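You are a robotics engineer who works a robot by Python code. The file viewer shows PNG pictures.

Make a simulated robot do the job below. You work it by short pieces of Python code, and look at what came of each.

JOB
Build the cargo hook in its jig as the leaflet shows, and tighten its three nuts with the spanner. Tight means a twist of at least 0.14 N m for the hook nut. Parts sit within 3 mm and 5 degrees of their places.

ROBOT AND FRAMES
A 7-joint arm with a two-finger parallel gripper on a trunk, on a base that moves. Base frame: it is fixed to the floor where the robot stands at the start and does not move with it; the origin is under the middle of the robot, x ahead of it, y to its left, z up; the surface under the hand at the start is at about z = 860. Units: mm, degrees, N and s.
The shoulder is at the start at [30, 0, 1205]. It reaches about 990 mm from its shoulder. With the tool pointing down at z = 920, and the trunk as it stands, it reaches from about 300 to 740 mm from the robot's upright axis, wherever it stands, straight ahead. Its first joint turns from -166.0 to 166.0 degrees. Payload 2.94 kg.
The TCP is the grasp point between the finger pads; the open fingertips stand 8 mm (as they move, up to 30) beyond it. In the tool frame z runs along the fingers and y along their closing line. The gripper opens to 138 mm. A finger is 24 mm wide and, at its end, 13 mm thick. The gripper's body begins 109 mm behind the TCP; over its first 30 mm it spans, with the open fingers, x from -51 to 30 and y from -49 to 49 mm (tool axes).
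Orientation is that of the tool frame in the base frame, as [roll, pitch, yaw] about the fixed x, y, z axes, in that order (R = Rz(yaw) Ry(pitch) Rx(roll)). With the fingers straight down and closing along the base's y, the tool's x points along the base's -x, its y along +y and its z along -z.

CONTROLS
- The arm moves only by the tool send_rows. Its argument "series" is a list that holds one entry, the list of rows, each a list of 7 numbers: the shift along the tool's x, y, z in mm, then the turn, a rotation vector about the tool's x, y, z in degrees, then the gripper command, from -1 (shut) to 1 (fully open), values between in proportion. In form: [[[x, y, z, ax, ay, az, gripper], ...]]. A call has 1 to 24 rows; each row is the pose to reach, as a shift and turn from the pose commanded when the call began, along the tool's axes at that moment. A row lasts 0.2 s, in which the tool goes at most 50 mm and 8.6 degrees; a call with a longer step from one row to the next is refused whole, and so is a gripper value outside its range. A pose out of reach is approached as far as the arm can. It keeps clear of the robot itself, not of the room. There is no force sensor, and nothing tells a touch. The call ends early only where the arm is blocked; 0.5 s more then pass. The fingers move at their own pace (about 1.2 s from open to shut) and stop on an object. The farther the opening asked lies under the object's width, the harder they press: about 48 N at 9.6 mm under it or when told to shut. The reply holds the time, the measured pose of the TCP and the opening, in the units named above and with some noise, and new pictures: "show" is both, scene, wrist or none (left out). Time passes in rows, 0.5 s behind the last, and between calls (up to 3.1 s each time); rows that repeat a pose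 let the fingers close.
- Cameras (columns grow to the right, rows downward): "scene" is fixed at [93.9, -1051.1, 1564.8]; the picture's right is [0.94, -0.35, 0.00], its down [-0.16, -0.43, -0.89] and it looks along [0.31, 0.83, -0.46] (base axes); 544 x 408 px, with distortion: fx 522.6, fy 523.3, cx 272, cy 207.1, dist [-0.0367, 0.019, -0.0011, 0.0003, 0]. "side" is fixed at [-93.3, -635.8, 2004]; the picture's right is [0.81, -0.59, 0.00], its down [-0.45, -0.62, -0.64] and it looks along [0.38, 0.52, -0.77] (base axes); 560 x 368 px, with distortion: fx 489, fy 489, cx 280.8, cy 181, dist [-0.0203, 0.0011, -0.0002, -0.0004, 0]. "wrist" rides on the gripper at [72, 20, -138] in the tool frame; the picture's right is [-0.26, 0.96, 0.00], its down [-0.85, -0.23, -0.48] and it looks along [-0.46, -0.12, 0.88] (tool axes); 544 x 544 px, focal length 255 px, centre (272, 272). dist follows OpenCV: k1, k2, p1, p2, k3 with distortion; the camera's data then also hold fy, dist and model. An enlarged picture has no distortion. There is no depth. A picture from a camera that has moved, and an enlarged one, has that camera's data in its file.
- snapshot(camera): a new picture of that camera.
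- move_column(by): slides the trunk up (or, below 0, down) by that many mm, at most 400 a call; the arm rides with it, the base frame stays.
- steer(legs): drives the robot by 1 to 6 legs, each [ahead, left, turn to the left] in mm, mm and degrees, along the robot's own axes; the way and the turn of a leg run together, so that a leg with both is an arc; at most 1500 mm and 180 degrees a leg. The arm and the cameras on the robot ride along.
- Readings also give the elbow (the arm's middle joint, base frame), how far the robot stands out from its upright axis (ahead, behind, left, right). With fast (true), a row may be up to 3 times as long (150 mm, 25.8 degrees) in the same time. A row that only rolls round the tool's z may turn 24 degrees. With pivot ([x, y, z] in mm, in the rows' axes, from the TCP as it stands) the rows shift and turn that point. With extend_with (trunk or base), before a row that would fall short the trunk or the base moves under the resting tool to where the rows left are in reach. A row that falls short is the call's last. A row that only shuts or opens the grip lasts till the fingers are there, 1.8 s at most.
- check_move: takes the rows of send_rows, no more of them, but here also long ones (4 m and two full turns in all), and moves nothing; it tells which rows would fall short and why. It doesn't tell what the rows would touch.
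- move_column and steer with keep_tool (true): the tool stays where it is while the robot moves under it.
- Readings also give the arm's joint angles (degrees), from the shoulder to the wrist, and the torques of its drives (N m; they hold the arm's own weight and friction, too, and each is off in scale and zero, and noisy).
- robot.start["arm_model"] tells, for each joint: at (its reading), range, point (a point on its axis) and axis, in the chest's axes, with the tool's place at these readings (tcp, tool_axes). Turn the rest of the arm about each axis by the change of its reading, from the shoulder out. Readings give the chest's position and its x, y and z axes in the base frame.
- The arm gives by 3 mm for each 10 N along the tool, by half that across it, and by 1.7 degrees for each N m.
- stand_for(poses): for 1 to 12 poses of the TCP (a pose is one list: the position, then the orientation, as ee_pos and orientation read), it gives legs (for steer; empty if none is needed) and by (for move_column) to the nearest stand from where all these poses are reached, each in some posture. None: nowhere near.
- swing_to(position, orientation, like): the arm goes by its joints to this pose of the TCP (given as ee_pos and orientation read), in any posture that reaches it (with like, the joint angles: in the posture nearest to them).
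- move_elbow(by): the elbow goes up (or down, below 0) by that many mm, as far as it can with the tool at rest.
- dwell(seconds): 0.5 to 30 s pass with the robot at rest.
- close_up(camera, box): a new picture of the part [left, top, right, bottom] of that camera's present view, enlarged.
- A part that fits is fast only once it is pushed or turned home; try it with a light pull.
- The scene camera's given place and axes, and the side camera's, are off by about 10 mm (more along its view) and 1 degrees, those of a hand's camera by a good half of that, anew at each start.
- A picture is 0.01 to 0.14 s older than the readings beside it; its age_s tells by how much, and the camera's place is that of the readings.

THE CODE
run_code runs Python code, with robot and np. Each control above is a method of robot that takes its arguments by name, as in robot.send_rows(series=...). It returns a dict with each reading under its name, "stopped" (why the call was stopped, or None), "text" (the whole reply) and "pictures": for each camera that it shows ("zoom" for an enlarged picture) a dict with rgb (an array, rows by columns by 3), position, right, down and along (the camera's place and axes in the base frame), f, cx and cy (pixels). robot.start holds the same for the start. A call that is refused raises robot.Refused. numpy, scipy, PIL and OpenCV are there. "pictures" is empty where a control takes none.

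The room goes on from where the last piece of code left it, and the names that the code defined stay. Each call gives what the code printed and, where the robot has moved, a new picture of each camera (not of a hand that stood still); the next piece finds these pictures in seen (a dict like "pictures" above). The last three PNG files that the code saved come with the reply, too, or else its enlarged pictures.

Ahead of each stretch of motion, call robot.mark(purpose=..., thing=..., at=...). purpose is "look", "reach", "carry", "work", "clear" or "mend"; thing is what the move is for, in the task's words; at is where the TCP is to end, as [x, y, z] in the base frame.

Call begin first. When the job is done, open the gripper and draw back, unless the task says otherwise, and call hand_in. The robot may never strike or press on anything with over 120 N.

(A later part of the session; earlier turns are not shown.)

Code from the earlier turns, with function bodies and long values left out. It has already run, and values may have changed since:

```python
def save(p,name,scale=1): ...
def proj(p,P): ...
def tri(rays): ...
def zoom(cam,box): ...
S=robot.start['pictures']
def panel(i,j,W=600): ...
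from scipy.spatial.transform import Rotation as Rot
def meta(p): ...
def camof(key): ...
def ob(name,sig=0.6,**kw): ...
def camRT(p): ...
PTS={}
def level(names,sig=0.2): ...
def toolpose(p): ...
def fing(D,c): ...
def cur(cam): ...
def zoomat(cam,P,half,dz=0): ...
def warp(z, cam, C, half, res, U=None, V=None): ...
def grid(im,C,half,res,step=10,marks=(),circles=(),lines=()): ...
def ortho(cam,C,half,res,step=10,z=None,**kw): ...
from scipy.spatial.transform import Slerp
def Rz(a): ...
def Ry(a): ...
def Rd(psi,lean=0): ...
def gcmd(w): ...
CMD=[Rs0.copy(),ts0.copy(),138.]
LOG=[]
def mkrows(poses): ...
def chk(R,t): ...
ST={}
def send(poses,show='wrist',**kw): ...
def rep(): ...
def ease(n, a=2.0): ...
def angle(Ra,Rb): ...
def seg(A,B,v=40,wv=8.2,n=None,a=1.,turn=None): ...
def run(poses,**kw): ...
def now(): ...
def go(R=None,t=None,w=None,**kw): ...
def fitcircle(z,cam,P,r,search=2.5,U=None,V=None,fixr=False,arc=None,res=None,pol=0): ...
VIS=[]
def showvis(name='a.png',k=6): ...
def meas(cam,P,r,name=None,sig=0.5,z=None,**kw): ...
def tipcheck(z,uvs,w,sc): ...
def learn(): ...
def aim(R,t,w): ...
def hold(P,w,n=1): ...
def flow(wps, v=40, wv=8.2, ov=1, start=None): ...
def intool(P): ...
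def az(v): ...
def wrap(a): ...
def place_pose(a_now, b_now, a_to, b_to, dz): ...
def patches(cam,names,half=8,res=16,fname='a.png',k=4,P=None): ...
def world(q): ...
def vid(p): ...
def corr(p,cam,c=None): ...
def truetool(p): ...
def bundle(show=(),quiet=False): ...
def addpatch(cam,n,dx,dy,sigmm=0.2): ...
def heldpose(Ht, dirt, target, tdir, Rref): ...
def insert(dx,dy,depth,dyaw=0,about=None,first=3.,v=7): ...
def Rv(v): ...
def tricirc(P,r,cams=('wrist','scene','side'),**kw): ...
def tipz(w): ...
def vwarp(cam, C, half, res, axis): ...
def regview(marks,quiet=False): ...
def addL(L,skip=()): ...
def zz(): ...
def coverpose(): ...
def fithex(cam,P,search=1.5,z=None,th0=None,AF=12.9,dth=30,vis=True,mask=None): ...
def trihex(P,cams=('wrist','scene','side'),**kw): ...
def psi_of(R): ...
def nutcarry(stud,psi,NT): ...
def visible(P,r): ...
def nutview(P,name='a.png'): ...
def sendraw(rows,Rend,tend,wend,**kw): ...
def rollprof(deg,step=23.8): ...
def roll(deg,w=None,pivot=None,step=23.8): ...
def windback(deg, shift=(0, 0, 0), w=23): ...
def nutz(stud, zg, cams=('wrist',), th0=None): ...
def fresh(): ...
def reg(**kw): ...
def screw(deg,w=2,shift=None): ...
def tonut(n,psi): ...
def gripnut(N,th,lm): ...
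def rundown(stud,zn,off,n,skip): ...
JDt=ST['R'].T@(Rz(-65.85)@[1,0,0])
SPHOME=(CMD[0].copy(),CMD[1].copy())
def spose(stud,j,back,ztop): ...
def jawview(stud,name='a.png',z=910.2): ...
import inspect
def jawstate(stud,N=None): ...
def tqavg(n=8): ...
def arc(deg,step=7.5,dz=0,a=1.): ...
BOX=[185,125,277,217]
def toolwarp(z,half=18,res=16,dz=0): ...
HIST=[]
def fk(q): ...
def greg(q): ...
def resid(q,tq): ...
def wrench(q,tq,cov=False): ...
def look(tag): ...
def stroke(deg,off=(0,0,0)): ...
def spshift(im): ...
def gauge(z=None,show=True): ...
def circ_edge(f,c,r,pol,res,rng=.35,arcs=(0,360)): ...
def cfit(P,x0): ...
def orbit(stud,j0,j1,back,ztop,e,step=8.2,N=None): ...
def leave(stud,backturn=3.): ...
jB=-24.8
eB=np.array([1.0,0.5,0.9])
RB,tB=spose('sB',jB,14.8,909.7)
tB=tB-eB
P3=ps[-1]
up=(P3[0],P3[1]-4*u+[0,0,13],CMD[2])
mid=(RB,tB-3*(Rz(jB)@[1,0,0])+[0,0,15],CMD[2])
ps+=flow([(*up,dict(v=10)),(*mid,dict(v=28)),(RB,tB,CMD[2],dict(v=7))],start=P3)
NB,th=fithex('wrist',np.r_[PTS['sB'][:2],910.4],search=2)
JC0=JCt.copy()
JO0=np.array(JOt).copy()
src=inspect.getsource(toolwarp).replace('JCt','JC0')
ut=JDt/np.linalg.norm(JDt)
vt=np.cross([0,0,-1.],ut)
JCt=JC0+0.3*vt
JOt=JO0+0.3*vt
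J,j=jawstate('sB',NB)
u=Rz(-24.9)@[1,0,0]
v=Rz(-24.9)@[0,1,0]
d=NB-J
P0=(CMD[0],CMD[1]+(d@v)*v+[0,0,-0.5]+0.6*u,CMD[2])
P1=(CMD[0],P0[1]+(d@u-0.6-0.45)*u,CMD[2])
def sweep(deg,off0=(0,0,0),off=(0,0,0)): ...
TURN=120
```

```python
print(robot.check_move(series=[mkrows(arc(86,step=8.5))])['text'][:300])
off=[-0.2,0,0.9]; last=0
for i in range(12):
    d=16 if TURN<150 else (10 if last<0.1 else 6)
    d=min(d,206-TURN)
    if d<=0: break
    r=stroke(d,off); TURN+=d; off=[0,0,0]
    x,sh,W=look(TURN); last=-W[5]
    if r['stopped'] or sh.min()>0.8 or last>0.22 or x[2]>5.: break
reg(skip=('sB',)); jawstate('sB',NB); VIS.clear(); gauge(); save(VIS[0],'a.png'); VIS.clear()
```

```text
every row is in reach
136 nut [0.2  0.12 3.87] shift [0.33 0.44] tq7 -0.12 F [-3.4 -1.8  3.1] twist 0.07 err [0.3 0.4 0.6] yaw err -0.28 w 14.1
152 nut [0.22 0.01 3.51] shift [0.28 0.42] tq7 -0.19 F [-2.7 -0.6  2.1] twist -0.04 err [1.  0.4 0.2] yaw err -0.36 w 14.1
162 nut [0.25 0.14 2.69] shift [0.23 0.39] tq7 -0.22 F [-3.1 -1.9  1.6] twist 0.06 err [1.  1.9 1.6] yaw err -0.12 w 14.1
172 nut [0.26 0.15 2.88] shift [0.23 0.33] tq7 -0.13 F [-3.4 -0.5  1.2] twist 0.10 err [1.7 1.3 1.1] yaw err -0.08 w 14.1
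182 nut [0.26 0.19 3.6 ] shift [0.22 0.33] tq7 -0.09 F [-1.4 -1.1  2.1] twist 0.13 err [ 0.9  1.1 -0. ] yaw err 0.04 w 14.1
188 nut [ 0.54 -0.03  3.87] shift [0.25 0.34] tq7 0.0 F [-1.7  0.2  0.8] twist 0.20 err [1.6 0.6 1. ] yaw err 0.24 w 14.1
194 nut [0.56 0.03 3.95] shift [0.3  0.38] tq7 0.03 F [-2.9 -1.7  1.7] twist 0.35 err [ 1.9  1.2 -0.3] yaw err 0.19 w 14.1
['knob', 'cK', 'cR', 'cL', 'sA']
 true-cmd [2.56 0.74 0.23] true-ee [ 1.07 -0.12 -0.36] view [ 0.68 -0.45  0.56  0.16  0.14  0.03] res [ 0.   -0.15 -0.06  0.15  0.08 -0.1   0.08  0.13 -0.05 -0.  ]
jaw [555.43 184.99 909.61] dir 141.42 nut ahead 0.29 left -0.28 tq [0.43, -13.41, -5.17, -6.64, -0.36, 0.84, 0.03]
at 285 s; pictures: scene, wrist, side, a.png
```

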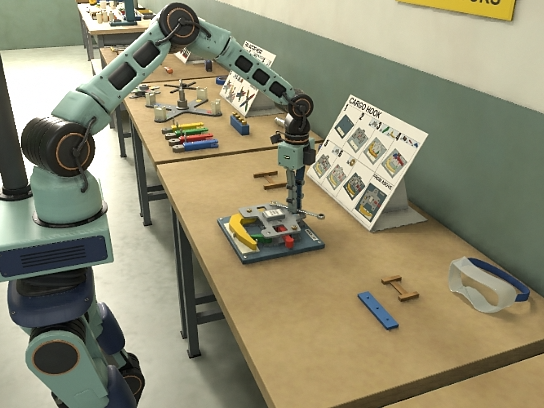

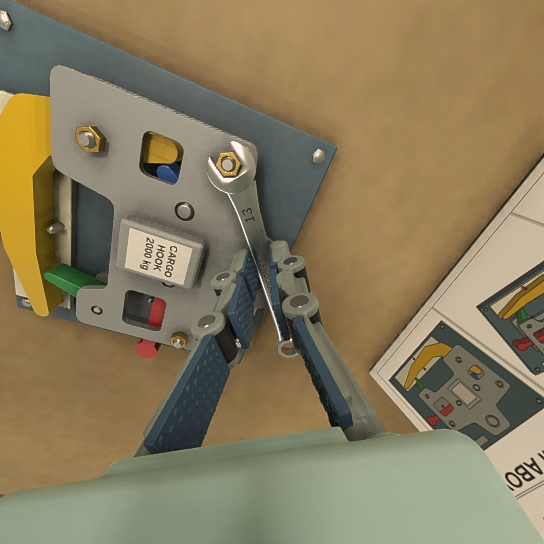

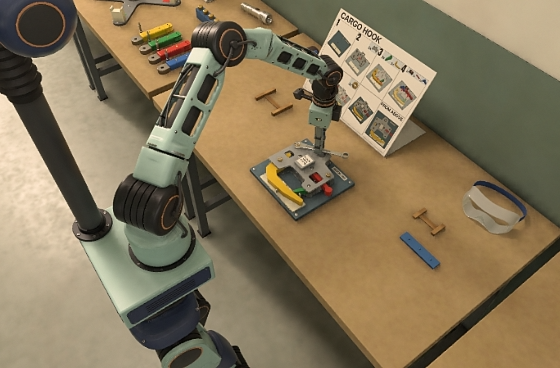

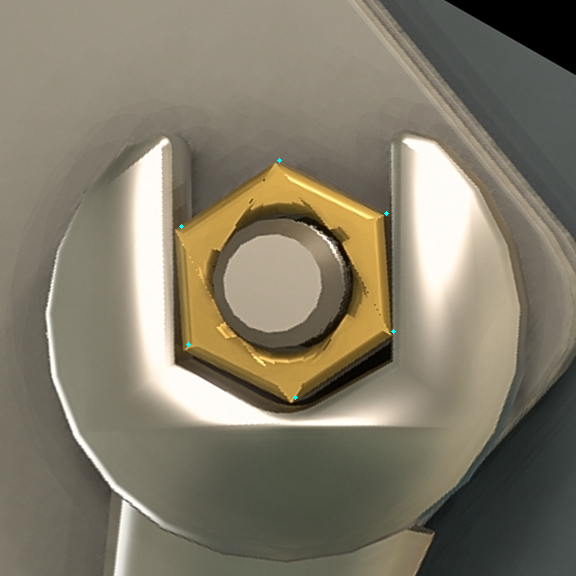

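```python
VIS.clear(); nutz('sC',910.4,('wrist',),th0=10); nutz('sA',909.6,('wrist',)); showvis('a.png')
print({k:np.round(v,1).tolist() for k,v in PTS.items()})
print(ST['r']['text'])
ps,u=leave('sB'); jC=220.; eC=np.array([2.2,0.3,0.7])
RC,tC=spose('sC',jC,0,909.8)
test=[ps[-1],(Rz(40)@ps[-1][0],(ps[-1][1]+tC)/2+[0,0,20],CMD[2]),(RC,tC,CMD[2])]
for a in range(15,215,15):
    R,t=spose('sC',jC-a,0,909.8); test.append((R,t,CMD[2]))
print(robot.check_move(series=[mkrows(test)])['text'])
save(ortho('side',np.r_[PTS['sC'][:2],906],110,4,20,circles=[(*PTS['sC'][:2],56),(*PTS['sC'][:2],82)]),'b.png')
```

```text
stud in tool [-53.74 -89.78  19.73]
[('wrist', np.float64(910.31), 'side', 0.02, 'th', np.float64(9.8))]
stud in tool [100.6  -75.74  20.92]
[('wrist', np.float64(909.65), 'side', 0.02, 'th', np.float64(54.9))]
{'B1': [407.6, 206.4, 873.9], 'B2': [609.2, 209.0, 874.0], 'B3': [612.1, -2.8, 873.9], 'B4': [410.1, -5.8, 874.0], 'Jbig': [593.3, 111.5, 884.3], 'Jsm': [503.2, 118.6, 877.5], 'P1': [403.1, 169.1, 877.9], 'P2': [448.6, 169.7, 878.0], 'P3': [450.7, 6.1, 877.9], 'P4': [405.3, 5.5, 877.8], 'blue0': [825.4, -131.7, 876.3], 'bpA0': [474.2, 520.6, 899.2], 'bpB0': [395.6, 511.8, 899.1], 'bpBig0': [363.1, 587.0, 864.4], 'bpC0': [407.7, 660.6, 899.1], 'bpSm0': [452.1, 572.0, 864.4], 'covA': [579.8, 488.1, 878.3], 'covB': [656.6, 509.2, 878.3], 'covC': [666.4, 359.5, 878.3], 'covK': [596.2, 359.0, 878.2], 'hook0': [420.7, -109.4, 876.5], 'keep0': [447.1, -336.9, 876.3], 'nut1': [621.7, -266.4, 872.7], 'nut2': [620.9, -299.6, 872.7], 'nut3': [617.9, -327.9, 872.7], 'red0': [421.1, 422.9, 876.5], 'ring0': [637.7, -68.9, 867.6], 'sw1': [553.4, 593.3, 876.3], 'T1': [408.7, 32.9, 1105.3], 'T2': [432.9, 32.8, 1105.3], 'T3': [408.8, 171.0, 1105.2], 'T4': [433.0, 171.0, 1105.2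], 'sw2': [571.4, 571.9, 876.3], 'bpK0': [476.3, 650.4, 888.9], 'bpL0': [418.5, 548.7, 889.0], 'bpR0': [422.9, 606.4, 889.1], 'bpS1': [440.5, 641.1, 874.9], 'bpS2': [417.6, 643.1, 875.0], 'bpW1': [395.3, 598.4, 875.2], 'bpW2': [393.1, 570.8, 875.2], 'bpBig1': [592.9, 111.6, 902.2], 'bpSm1': [502.7, 118.5, 902.2], 'pA': [477.3, 168.4, 913.6], 'pB': [555.2, 185.3, 913.6], 'pC': [557.0, 35.4, 913.6], 'pK': [487.2, 38.6, 902.9], 'pL': [535.7, 145.1, 903.1], 'pR': [536.6, 87.2, 903.0], 'pS1': [522.3, 51.2, 889.1], 'pS2': [545.3, 51.3, 889.2], 'pW1': [563.6, 97.6, 889.2], 'pW2': [563.2, 125.5, 889.2], 'pSm': [504.0, 118.8, 878.4], 'pBig': [593.9, 111.6, 878.0], 'gOut': [409.3, 89.8, 890.4], 'gIn': [442.2, 90.5, 890.4], 'gK': [454.3, 39.5, 890.3], 'knob1': [528.6, -1.7, 927.1], 'cK': [487.3, 38.8, 903.6], 'cBig': [594.4, 111.9, 903.6], 'knob': [529.5, -0.6, 896.5], 'cR': [536.7, 87.2, 903.6], 'cL': [536.1, 145.3, 903.6], 'sA': [477.2, 168.3, 913.6], 'sB': [555.1, 185.2, 913.6], 'sC': [557.0, 35.4, 913.6]}
clock: 284.6
ee_pos: [596.7, 131.7, 934.4]
orientation: [179.8, -0.3, 126.0]
grip_width: 14.1
joint angles: [-31.4, 53.9, -29.2, 82.0, 30.5, 51.9, 47.1]
joint torques: [0.43, -13.41, -5.17, -6.64, -0.36, 0.84, 0.03]
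elbow: [303.8, 146.1, 1400.0]
joints allow a turn about the tool's z of: [140.0, -270.0]
trunk travel left (down, up): [-431.0, 23.0]
robot x, y, heading: [-1.7, -0.8, 0.0]
stands out: [652.0, 283.0, 283.0, 283.0]
chest position: [0.0, -0.0, 1211.0]
chest axes: [[1.0, 0.0, -0.0004], [0.0, 1.0, -0.0001], [0.0004, 0.0001, 1.0]]
every row is in reach
at 285 s; pictures: scene, wrist, side, a.png, b.png
```

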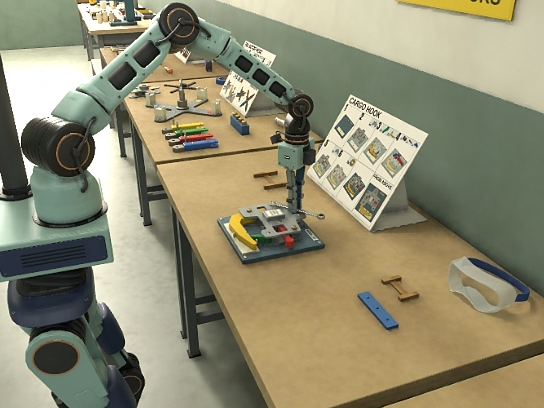

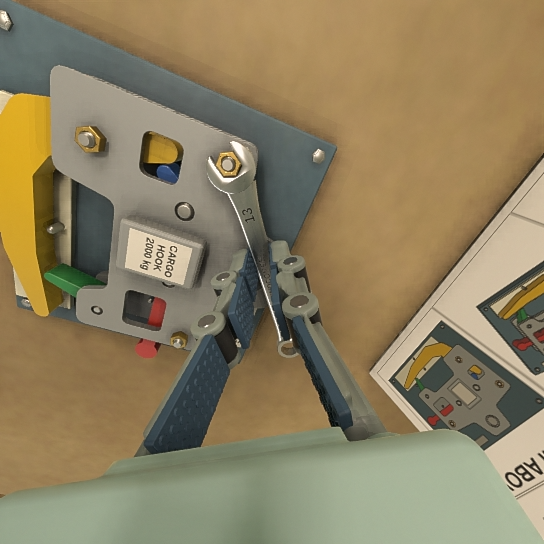

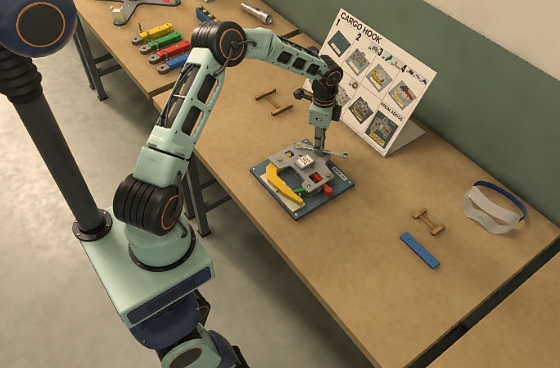

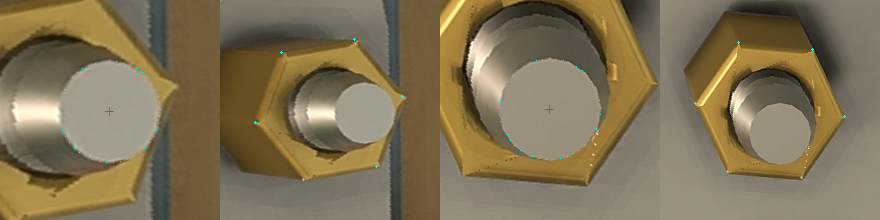

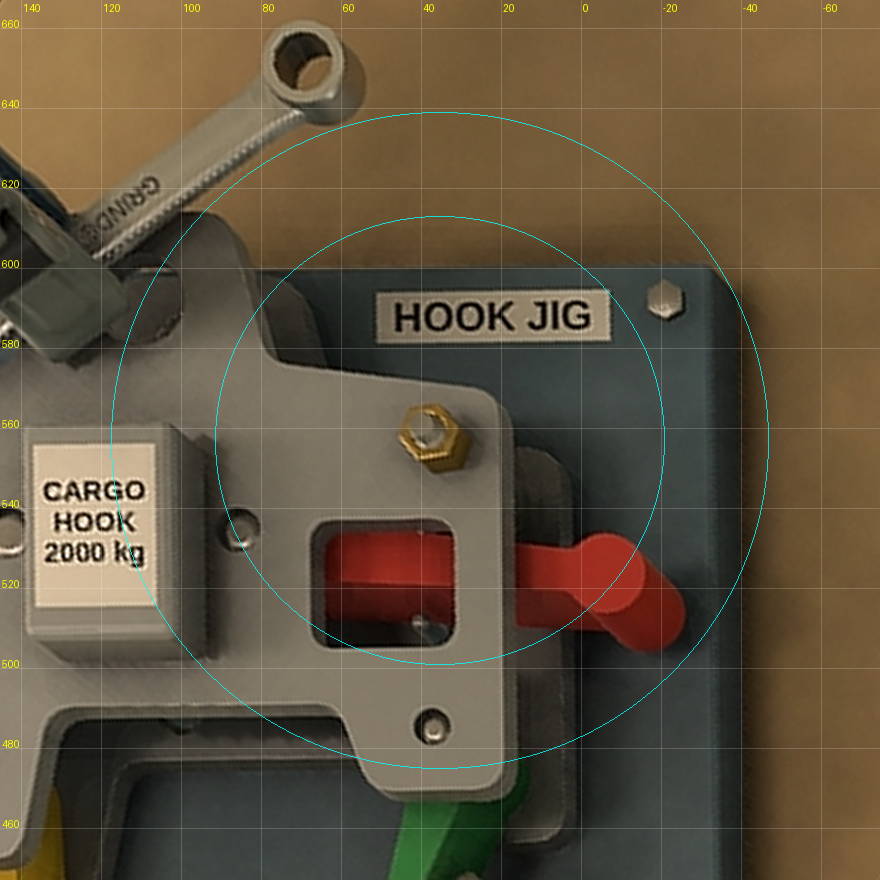

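```python
ps,u=leave('sB'); jC=219.8; eC=np.array([2.0,-0.2,0.9])
RC,tC=spose('sC',jC,15.0,909.8); tC=tC-eC
P3=ps[-1]; uC=Rz(jC)@[1,0,0]
# path of the jaw centre: up, along the side of the label block, down in front of nut C
J0=P3[1]+P3[0]@JCt; J1=tC+RC@JCt; j0=az(P3[0]@JDt)
K=np.array([J0,J0+[6,-5,14],[578,140,929],[579,100,929],[577,62,925],J1-3*uC+[0,0,7],J1])
from scipy.interpolate import PchipInterpolator
kk=np.array([0,1.4,3.4,5.4,7.6,10,12.]); f=PchipInterpolator(kk,K)
dj=wrap(jC-j0); es=ease(11,1.)
for i in range(1,13):
    R=Rz(dj*es[min(i,11)-1])@P3[0]; ps.append((R,f(i)-R@JCt,CMD[2]))
print(dj,angle(ps[-1][0],RC))
for R,t,w in ps: print((t+R@JCt).round(1),end=' ')
print(robot.check_move(series=[mkrows(ps)])['text'])
robot.mark(purpose='carry',thing='spanner, to the third hook nut',at=[float(x) for x in tC])
run(ps)
reg(skip=('sC',)); VIS.clear()
NC,th=fithex('wrist',np.r_[PTS['sC'][:2],910.3],search=2); print(NC,th); jawstate('sC',NC)
print(spshift(toolwarp(zoom('wrist',BOX))))
jawview('sC')
```

```text
75.6 2.9556251508497167e-14
[553.  184.3 909.2] [557.9 180.8 909.7] [566.8 174.3 912.2] [571.4 171.5 924. ] [574.8 163.5 927.6] [577.5 147.  928.9] [578.5 128.7 929. ] [578.9 107.8 929. ] [578.8  88.3 928.6] [577.8  69.6 926.5] [576.1  58.4 923.8] [572.2  51.  920. ] [568.9  47.1 915.9] [567.3  45.7 912.3] [566.6  45.2 908.9] every row is in reach
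t=288.1 pos [628.91  75.22 934.34] err [ 1.61 -0.73  0.83] rot err [ 0.01  0.05 -0.07] w 14.1 stopped None
['cBig', 'knob', 'cR', 'cL', 'sB']
 true-cmd [ 1.81 -0.16 -0.48] true-ee [ 1.21 -0.71 -0.76] view [ 0.2   0.57 -1.31  0.11 -0.1  -0.09] res [-0.14  0.08  0.12 -0.07 -0.13  0.08  0.02  0.1   0.06 -0.2 ]
[556.94808348  35.24766032 910.3       ] 9.6419185279317
jaw [568.31  45.23 908.3 ] dir -140.36 nut ahead 15.12 left 0.44 tq [-0.14, -13.87, -1.86, -8.77, -0.06, 0.09, -0.04]
[0.3125 0.4375]
at 288 s; pictures: scene, wrist, side, a.png
```

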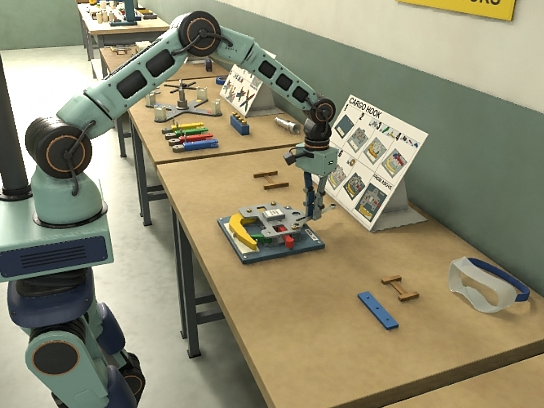

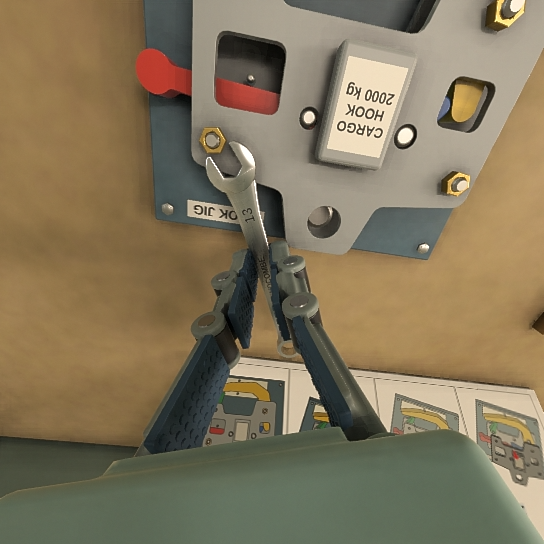

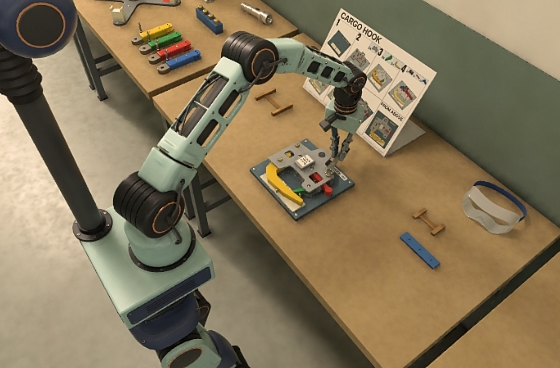

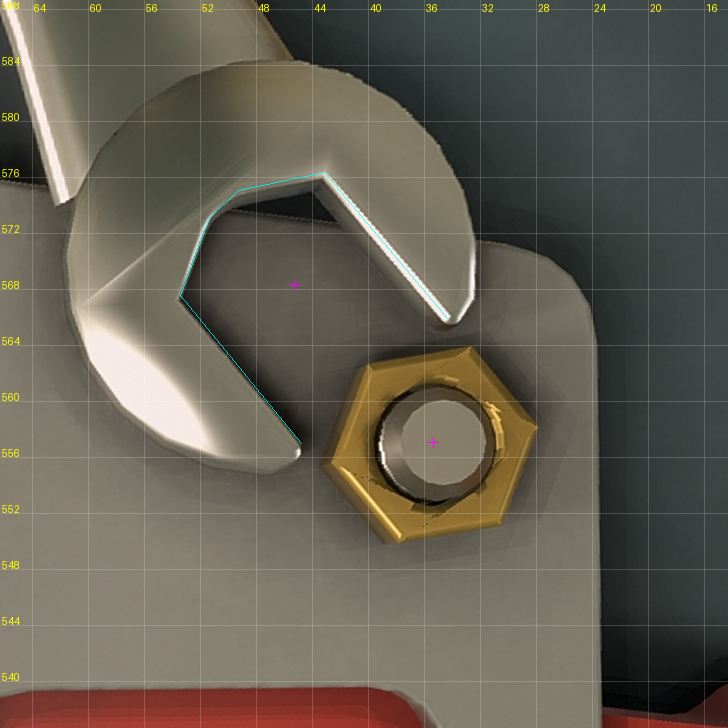

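```python
J,j=jawstate('sC',NC)
u=Rz(219.65)@[1,0,0];v=Rz(219.65)@[0,1,0]; d=NC-J
P0=(CMD[0],CMD[1]+(d@v-0.05)*v+[0,0,1.3]+1.0*u,CMD[2])
P1=(CMD[0],P0[1]+(d@u-1.0-0.2)*u,CMD[2])
robot.mark(purpose='work',thing='third hook nut, with the spanner',at=[float(x) for x in P1[1]])
run([P0]+seg(P0,P1,v=6))
TURN=0; x,sh,W=look(TURN)
reg(skip=('sC',)); J,j=jawstate('sC',NC); VIS.clear(); gauge(); 
ok=(-0.3<x[0]<1.15) and abs(x[1]-0.3)<0.7 and abs(x[2])<4 and np.linalg.norm(W[:3])<7 and 908.6<J[2]<911
print('ok',ok)
if ok:
    robot.mark(purpose='work',thing='third hook nut, with the spanner',at=[float(x) for x in arc(197)[-1][1]])
    sweep(140,off0=max(x[0]-0.4,0)*u,off=(0.7,0.1,0)); TURN=140
    look(TURN); reg(skip=('sC',)); jawstate('sC',NC); gauge()
save(np.hstack(VIS[-2:] if ok else VIS[-1:]) if all(v.shape==VIS[-1].shape for v in VIS[-2:]) else VIS[-1],'a.png'); VIS.clear()
```

```text
jaw [568.31  45.23 908.3 ] dir -140.36 nut ahead 15.12 left 0.44 tq [-0.14, -13.87, -1.86, -8.77, -0.06, 0.09, -0.04]
t=289.2 pos [617.07  65.94 934.81] err [ 1.01 -0.2  -0.01] rot err [ 0.08 -0.14 -0.03] w 14.1 stopped None
0 nut [ 1.18  0.15 -0.01] shift [0.31 0.44] tq7 0.01 F [-1.4  1.   0.5] twist -0.03 err [ 1.  -0.2 -0. ] yaw err -0.03 w 14.1
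['cBig', 'knob', 'cR', 'cL', 'sA', 'sB']
 true-cmd [ 2.73  0.55 -0.36] true-ee [ 1.29 -0.51 -0.14] view [ 1.73  0.74 -0.35  0.14  0.03 -0.06] res [-0.11  0.13  0.2  -0.07 -0.02  0.16  0.01  0.25  0.02 -0.15 -0.1  -0.1 ]
jaw [558.05  36.09 909.61] dir -140.29 nut ahead 1.39 left -0.06 tq [-0.09, -13.78, -0.7, -8.26, 0.11, 0.54, 0.01]
ok False
at 289 s; pictures: scene, wrist, side, a.png
```

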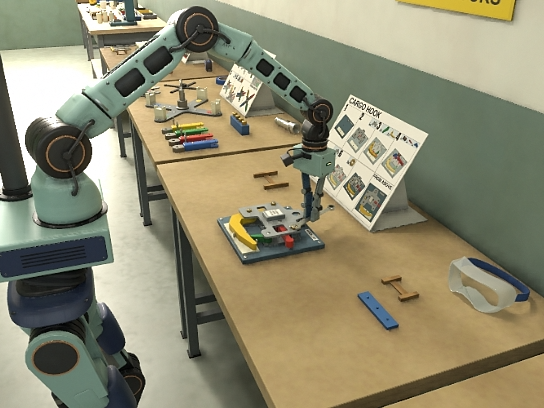

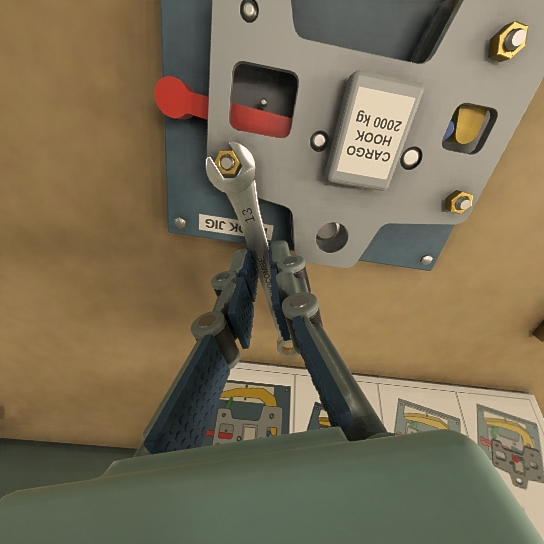

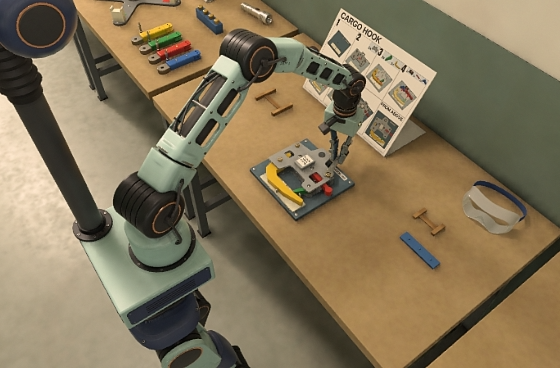

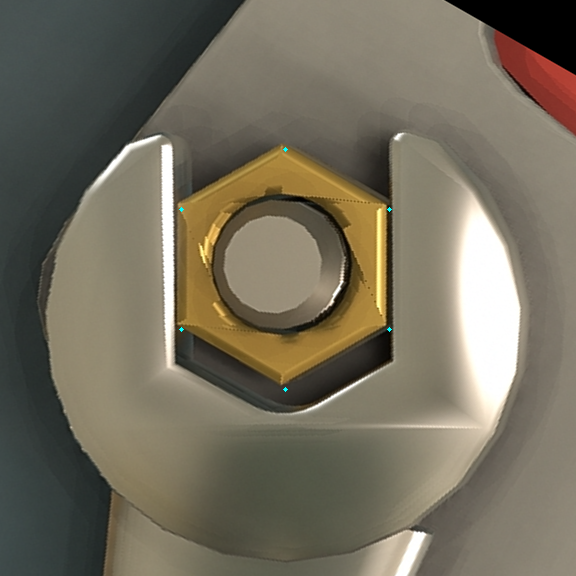

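```python
robot.mark(purpose='work',thing='third hook nut, with the spanner',at=[float(x) for x in arc(197)[-1][1]])
sweep(145,off0=0.7*u,off=(1.3,0.3,-0.4)); TURN=145
look(TURN); reg(skip=('sC',)); jawstate('sC',NC); VIS.clear(); gauge(); save(VIS[-1],'a.png'); VIS.clear()
print(ST['r']['joint angles'], robot.check_move(series=[mkrows(arc(64,step=8.5))])['text'][:300])
```

```text
t=293.4 pos [523.56 -23.68 933.81] err [-0.43  1.17 -0.6 ] rot err [-0.12  0.1  -0.12] w 14.1 stopped None
145 nut [0.34 0.32 3.58] shift [0.42 0.48] tq7 0.05 F [2.3 2.8 0. ] twist 0.11 err [-0.4  1.2 -0.6] yaw err -0.12 w 14.1
['cK', 'cR', 'cL']
 true-cmd [ 0.83 -0.4  -0.23] true-ee [ 0.32  0.14 -0.41] view [ 1.25 -1.58  0.37  0.02 -0.03  0.22] res [ 0.06  0.    0.01 -0.05 -0.03  0.03]
jaw [556.77  34.82 909.43] dir 74.91 nut ahead 0.46 left -0.06 tq [-0.97, -12.59, -5.25, -8.43, 0.88, -0.14, 0.05]
[-29.7, 49.2, -44.2, 103.2, 46.1, 47.4, 83.0] every row is in reach
at 293 s; pictures: scene, wrist, side, a.png
```

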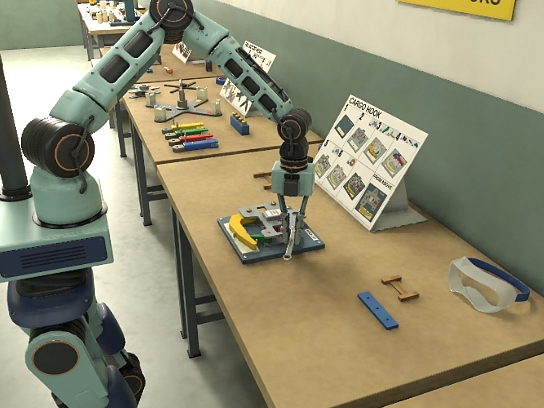

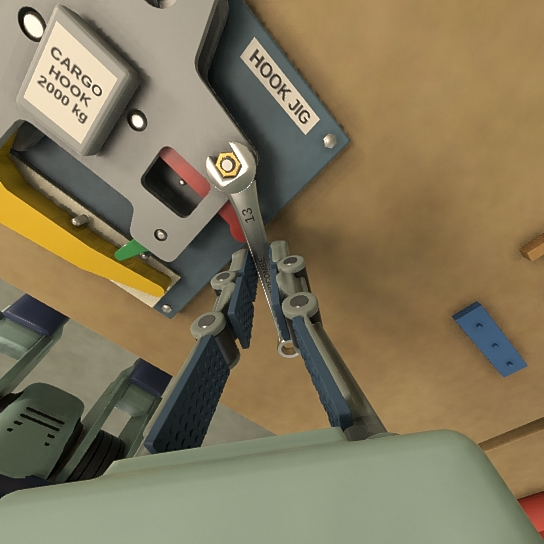

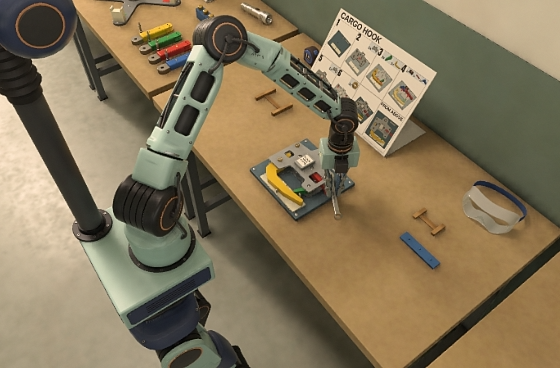

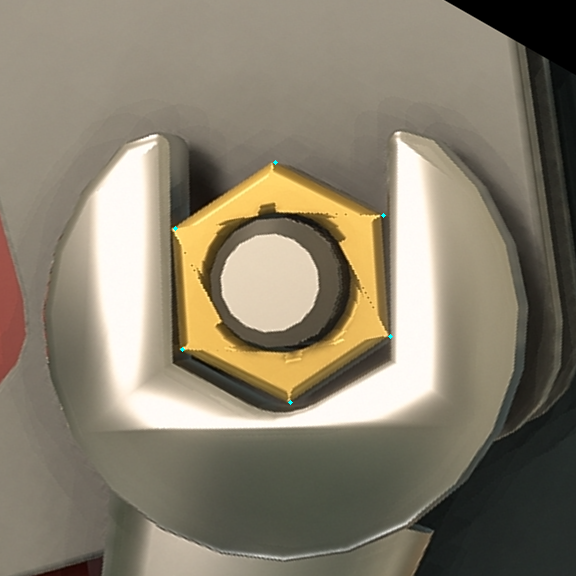

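```python
off=[-0.2,-0.4,0.3]; last=0
for i in range(10):
    d=14 if (TURN<170 and last<0.15) else (8 if (TURN<186 and last<0.17) else 6)
    d=min(d,210-TURN)
    if d<=0: break
    r=stroke(d,off); TURN+=d; off=[0,0,0]
    x,sh,W=look(TURN); last=-W[5]
    if r['stopped'] or sh.min()>0.9 or last>0.26 or x[2]>5.: break
reg(skip=('sC',)); jawstate('sC',NC); VIS.clear(); gauge(); save(VIS[0],'a.png'); VIS.clear()
```

```text
159 nut [0.53 0.71 3.55] shift [-0.02 -0.08] tq7 0.04 F [ 2.1  1.3 -0.8] twist 0.10 err [-0.2 -0.9 -0.4] yaw err -0.21 w 14.1
173 nut [0.54 0.69 3.59] shift [-0.02  0.48] tq7 0.0 F [ 2.  -0.2 -2. ] twist 0.02 err [ 0.4 -0.2 -0.8] yaw err -0.02 w 14.1
181 nut [0.35 0.15 3.46] shift [-0.05  0.47] tq7 0.11 F [ 2.9 -0.9 -3. ] twist 0.06 err [-0.2  1.3  0.1] yaw err 0.36 w 14.1
189 nut [0.35 0.18 3.25] shift [-0.05  0.48] tq7 -0.02 F [ 2.7  0.7 -3. ] twist 0.07 err [1.7 1.5 0.9] yaw err 0.18 w 14.1
195 nut [0.36 0.16 3.18] shift [-0.03  0.47] tq7 0.2 F [ 3.6 -0.5 -1.9] twist 0.20 err [-0.3  0.3  0.1] yaw err 0.53 w 14.1
201 nut [0.38 0.22 3.57] shift [0.45 0.55] tq7 0.19 F [ 4.6 -0.3 -1.7] twist 0.25 err [-0.4 -0.2  2.7] yaw err 0.53 w 14.1
207 nut [0.38 0.84 4.93] shift [0.59 0.7 ] tq7 0.2 F [ 3.2 -0.5 -0.4] twist 0.26 err [1.3 0.5 0.9] yaw err 0.32 w 14.1
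['cBig', 'knob', 'cR', 'cL', 'sA', 'sB']
 true-cmd [1.1  0.04 0.63] true-ee [ 0.69 -0.32 -0.66] view [-0.15 -0.48 -0.32 -0.03 -0.07 -0.08] res [-0.02 -0.2  -0.13  0.23  0.06 -0.02 -0.05 -0.17  0.15  0.06  0.01  0.08]
jaw [556.73  35.04 910.04] dir 13.03 nut ahead 0.26 left 0.15 tq [0.08, -10.84, -9.43, -7.07, 0.52, -1.02, 0.2]
at 298 s; pictures: scene, wrist, side, a.png
```

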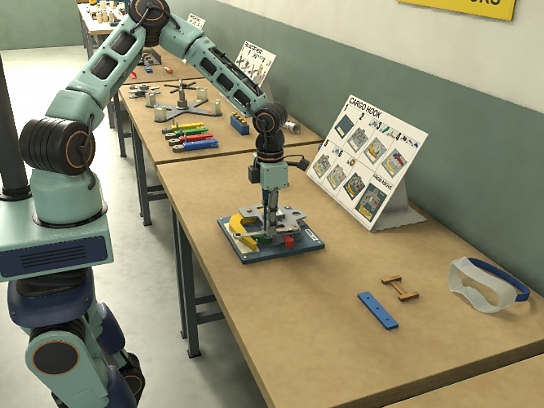

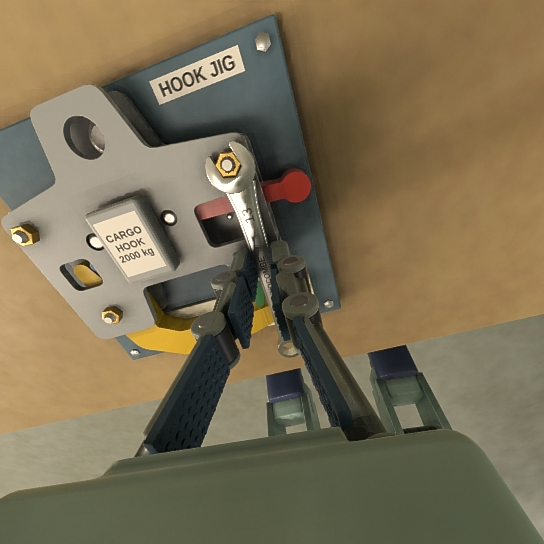

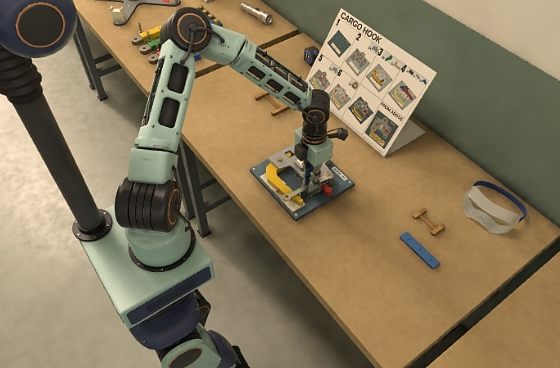

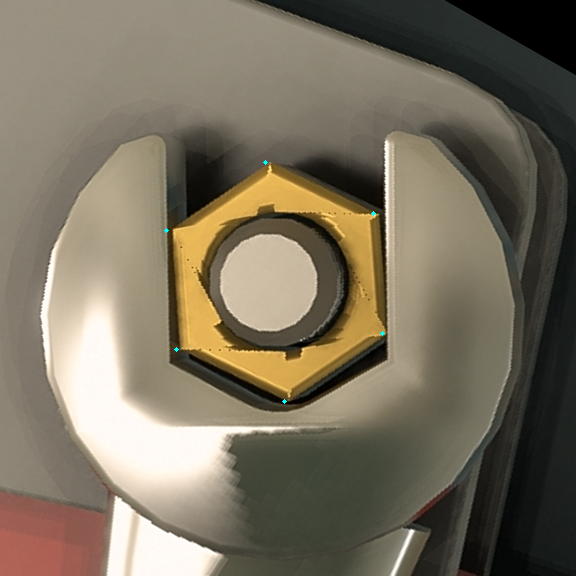

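```python
print(ST['r']['joint angles'], robot.check_move(series=[mkrows(arc(7))])['text'][:300])
r=stroke(6); TURN+=6
x,sh,W=look(TURN); print(r['joint angles'],r['joint torques'])
reg(skip=('sC',)); jawstate('sC',NC); VIS.clear(); gauge(); save(VIS[0],'a.png'); VIS.clear()
for h in HIST:
    if len(h)>6: print(h[0],round(-h[6][5],2),end=' | ')
```

```text
[-47.2, 53.1, -56.6, 110.5, 58.2, 51.7, 141.7] every row is in reach
213 nut [0.44 0.43 4.2 ] shift [0.67 0.78] tq7 0.28 F [1.9 0.5 0. ] twist 0.44 err [ 1.1 -0.1  1.3] yaw err 0.62 w 14.1
[-48.3, 53.6, -57.3, 110.5, 59.1, 52.2, 147.6] [0.16, -10.93, -9.19, -6.5, 0.61, -0.47, 0.28]
['cBig', 'knob', 'cR', 'cL', 'sA', 'sB']
 true-cmd [ 0.79 -1.1   0.4 ] true-ee [ 0.76 -1.13 -0.48] view [-0.31 -1.03 -0.91 -0.13 -0.09  0.47] res [-0.11 -0.21 -0.07  0.18  0.   -0.03 -0.02 -0.17  0.16  0.1   0.08  0.08]
jaw [556.59  34.96 909.95] dir 7.88 nut ahead 0.40 left 0.24 tq [0.16, -10.93, -9.19, -6.5, 0.61, -0.47, 0.28]
104 0.07 | 108 0.05 | 112 0.05 | 116 0.04 | 120 0.1 | 124 0.07 | 128 -0.02 | 132 -0.01 | 136 0.06 | 140 0.01 | 144 -0.04 | 148 -0.02 | 152 0.07 | 156 0.02 | 160 0.07 | 164 0.03 | 161 0.04 | 165 0.09 | 170 0.03 | 175 -0.09 | 180 0.08 | 185 0.11 | 190 0.19 | 195 0.41 | 0 0.01 | 120 0.03 | 136 0.07 | 152 -0.04 | 162 0.06 | 172 0.1 | 182 0.13 | 188 0.2 | 194 0.35 | 0 -0.03 | 145 0.11 | 159 0.1 | 173 0.02 | 181 0.06 | 189 0.07 | 195 0.2 | 201 0.25 | 207 0.26 | 213 0.44 |
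at 299 s; pictures: scene, wrist, side, a.png
```

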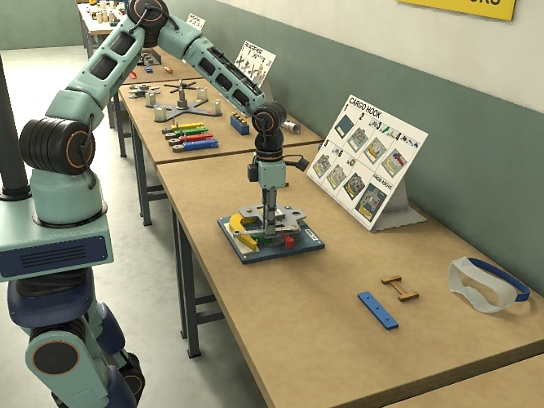

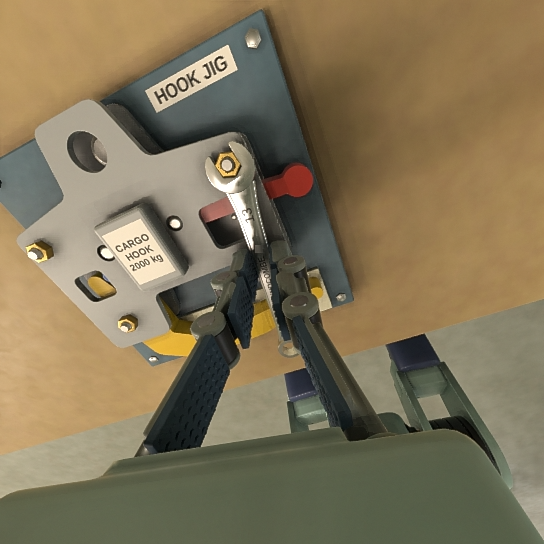

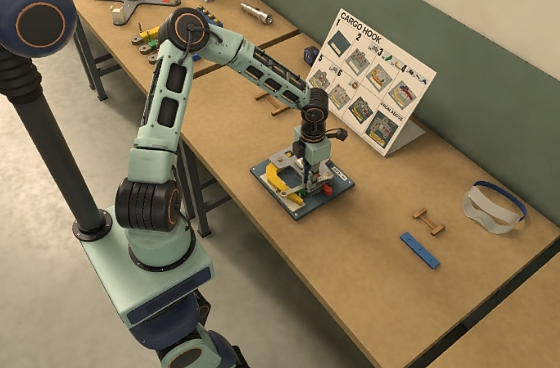

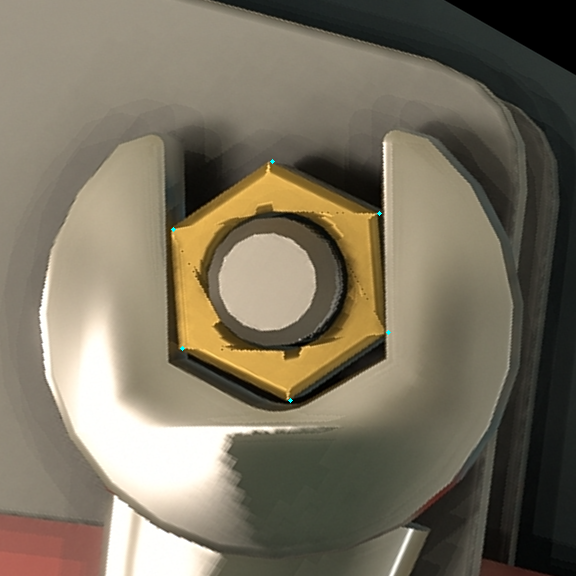

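```python
ps,u=leave('sC',3.5); P3=ps[-1]; w=CMD[2]
Rh,th_=SPHOME[0],np.array(SPHOME[1],float); print(psi_of(P3[0]),psi_of(Rh),th_)
turn=(psi_of(Rh)-psi_of(P3[0]))%360; print('turn',turn)
n=38; es=ease(n-2,1.); print(np.diff(np.r_[0,es]).max()*turn)
K=np.array([P3[1],P3[1]+[-2,0,16],P3[1]+[2,-8,38],[520,-25,985],[590,-105,975],th_+[-8,6,50],th_+[0,0,18],th_+[0,0,4]])
kk=np.array([0,1.5,4,12,22,31,35,38.]); f=PchipInterpolator(kk,K)
Rres=Rz(-turn)@Rh
for i in range(1,n+1):
    s=0 if i<2 else es[min(i-2,n-3)]
    R=Rz(turn*s)@Slerp([0,1],Rot.from_matrix([P3[0],Rres]))(min(s,1)).as_matrix(); ps.append((R,f(i),w))
prev=now()
for q in ps:
    assert np.linalg.norm(q[1]-prev[1])<49 and angle(q[0],prev[0])<8.55; prev=q
for i,(R,t,w_) in enumerate(ps):
    if i%2==0: print(i,t.round(0),'jaw',(t+R@JCt).round(0),'tail',(t+R@[-75,0,25]).round(0))
print(robot.check_move(series=[mkrows(ps[2::3]+[ps[-1]])])['text'])
for L in LOG:
    if 234<L['clock']<237: print(L['clock'],L['cmd'][1].round(1),L['cmd'][2],L['t'].round(1),L['ee'],L['w'])
```

```text
175.02431934537165 98.75000000000001 [ 650.1 -151.7  886. ]
turn 283.7256806546284
8.029972093998946
0 [488.  38. 935.] jaw [556.  35. 910.] tail [413.  44. 909.]
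2 [471.  35. 938.] jaw [539.  32. 913.] tail [397.  41. 912.]
4 [469.  34. 959.] jaw [537.  38. 934.] tail [394.  34. 934.]
6 [473.  27. 976.] jaw [538.  49. 951.] tail [401.   6. 950.]
8 [481.  17. 980.] jaw [537.  56. 955.] tail [417. -23. 955.]
10 [492.   4. 983.] jaw [535.  57. 958.] tail [443. -52. 957.]
12 [506. -10. 984.] jaw [533.  52. 960.] tail [474. -78. 959.]
14 [520. -25. 985.] jaw [528.  43. 960.] tail [508. -99. 960.]
16 [533. -41. 984.] jaw [523.  27. 960.] tail [ 542. -115.  959.]
18 [548. -58. 983.] jaw [519.   4. 958.] tail [ 577. -127.  958.]
20 [562. -75. 981.] jaw [518. -24. 956.] tail [ 609. -134.  956.]
22 [577. -92. 978.] jaw [519. -55. 953.] tail [ 638. -135.  953.]
24 [ 590. -105.  975.] jaw [525. -85. 950.] tail [ 661. -129.  950.]
26 [ 603. -116.  970.] jaw [ 535. -116.  945.] tail [ 678. -120.  945.]
28 [ 617. -127.  962.] jaw [ 551. -145.  938.] tail [ 690. -110.  937.]
30 [ 629. -136.  953.] jaw [ 571. -172.  928.] tail [ 695. -100.  928.]
32 [ 639. -143.  942.] jaw [ 593. -193.  917.] tail [692. -90. 917.]
34 [ 645. -148.  929.] jaw [ 615. -209.  904.] tail [681. -82. 904.]
36 [ 649. -151.  911.] jaw [ 637. -218.  886.] tail [666. -78. 886.]
38 [ 650. -152.  899.] jaw [ 657. -219.  874.] tail [646. -77. 873.]
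40 [ 650. -152.  890.] jaw [ 663. -218.  865.] tail [639. -78. 865.]
would fall short: row 9, 10, 11, 12, 13, 14 (row 9: joint 7 at its end (1 is at the shoulder); short by 11.0 mm and 137.0 degrees; another posture of the arm reaches the last pose; with extend_with the robot looks for a place from which the rows are in reach)
235.2 [ 649.6 -151.7  904.6] 28.0 [ 649.8 -151.2  907.1] [ 649.1 -151.4  906.3] 28.1
236.7 [ 650.1 -151.7  886. ] 2 [ 651.7 -152.1  888.2] [ 649.8 -150.7  887.5] 14.1
at 299 s; pictures: scene, wrist, side
```

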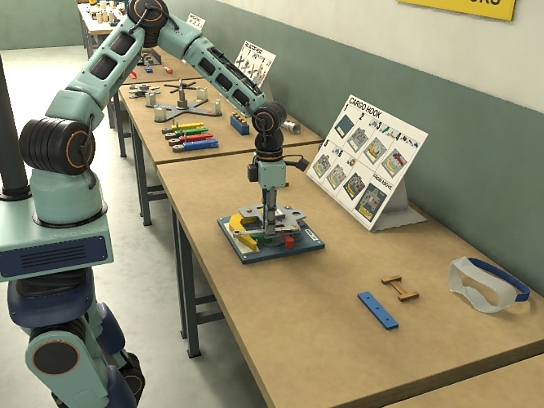

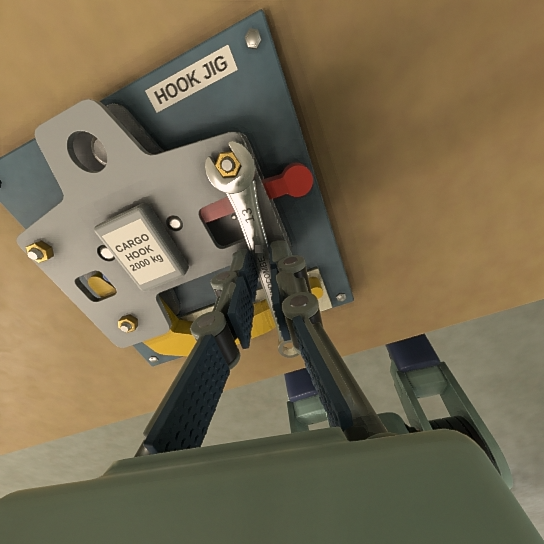

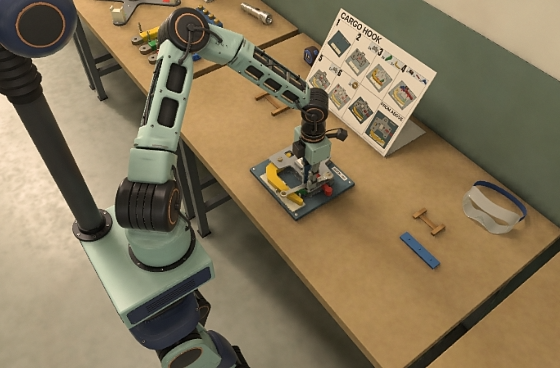

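```python
rows=np.array(mkrows(ps)); prev=np.zeros(3)
for r_ in rows:
    a=np.linalg.norm(r_[3:6])
    if a>1:
        alt=r_[3:6]*(a-360)/a
        if np.linalg.norm(alt-prev)<np.linalg.norm(r_[3:6]-prev): r_[3:6]=alt
    prev=r_[3:6].copy()
sel=rows[list(range(2,len(rows),2))]
txt=robot.check_move(series=[sel.tolist()])['text']; print(txt)
if txt.startswith('every row'):
    robot.mark(purpose='carry',thing='spanner, back to its place',at=[float(x) for x in th_])
    run(ps)
    print(ST['r']['text'])
    print(spshift(toolwarp(zoom('wrist',BOX))))
    save(zoomat('scene',th_+[0,0,-15],90),'a.png',1.5)
```

```text
every row is in reach
t=307.9 pos [ 652.83 -151.02  890.79] err [2.73 0.68 0.79] rot err [-0.09 -0.07 -0.03] w 14.1 stopped None
clock: 307.9
ee_pos: [650.9, -151.5, 890.7]
orientation: [180.0, -0.1, -81.4]
grip_width: 14.1
joint angles: [14.4, 63.3, 1.5, 63.0, -1.8, 53.7, -111.3]
joint torques: [-0.16, -16.18, 0.12, -8.57, -0.12, -0.13, -0.04]
elbow: [356.5, -81.1, 1342.7]
joints allow a turn about the tool's z of: [310.0, -80.0]
trunk travel left (down, up): [-431.0, 23.0]
robot x, y, heading: [-1.7, -0.8, 0.0]
stands out: [703.0, 283.0, 283.0, 283.0]
chest position: [-0.2, 0.9, 1210.6]
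chest axes: [[1.0, 0.0, -0.0001], [0.0, 1.0, 0.0001], [0.0001, -0.0001, 1.0]]
[0.40625 0.46875]
at 308 s; pictures: scene, wrist, side, a.png
```

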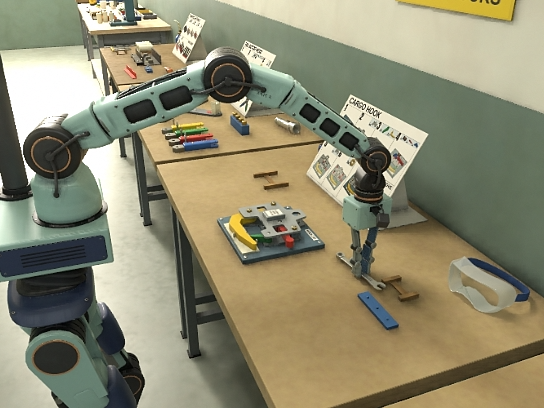

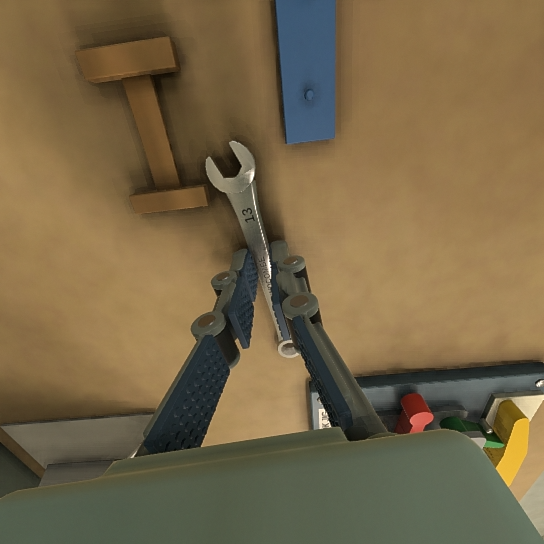

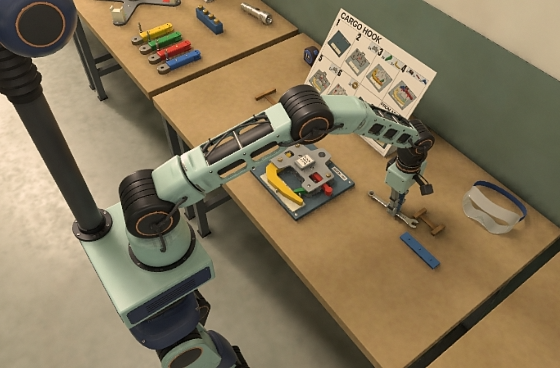

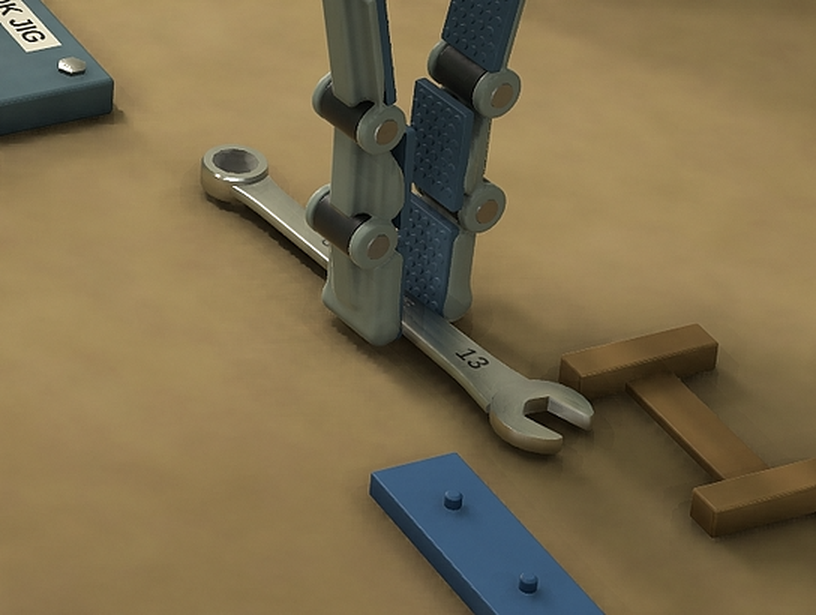

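```python
R,t,w=now(); t1=t+[0,0,-3.2]
robot.mark(purpose='carry',thing='spanner, back to its place',at=[float(x) for x in t1])
run([(R,t+[0,0,-2.2],w),(R,t1,w)])
t2=t1+[-25,-15,130]
robot.mark(purpose='clear',thing='spanner',at=[float(x) for x in t2])
ps=[(R,t1,32.)]+flow([(R,t1+[0,0,30],36.,dict(v=14)),(R,t2,60.,dict(v=32))],start=(R,t1,32.))
run(ps)
for c in ['scene','side']: S[c]=robot.snapshot(camera=c)['pictures'][c]
save(zoomat('side',[520,100,895],135),'a.png',2)
save(zoomat('scene',[520,100,895],135),'b.png',2)
st=robot.start['pictures']
save(np.vstack([np.hstack([st['scene']['rgb'],S['scene']['rgb']]),np.hstack([st['side']['rgb'][:,:544],S['side']['rgb'][:,:544]])]),'c.png',1.4)
```

```text
t=308.5 pos [ 651.58 -151.95  887.67] err [ 1.48 -0.25  0.87] rot err [-0.18 -0.01 -0.11] w 14.1 stopped None
t=310.8 pos [ 626.47 -165.53 1016.38] err [ 1.37  1.17 -0.42] rot err [-0.01 -0.01 -0.02] w 60.2 stopped None
at 311 s; pictures: scene, wrist, side, a.png, b.png, c.png
```

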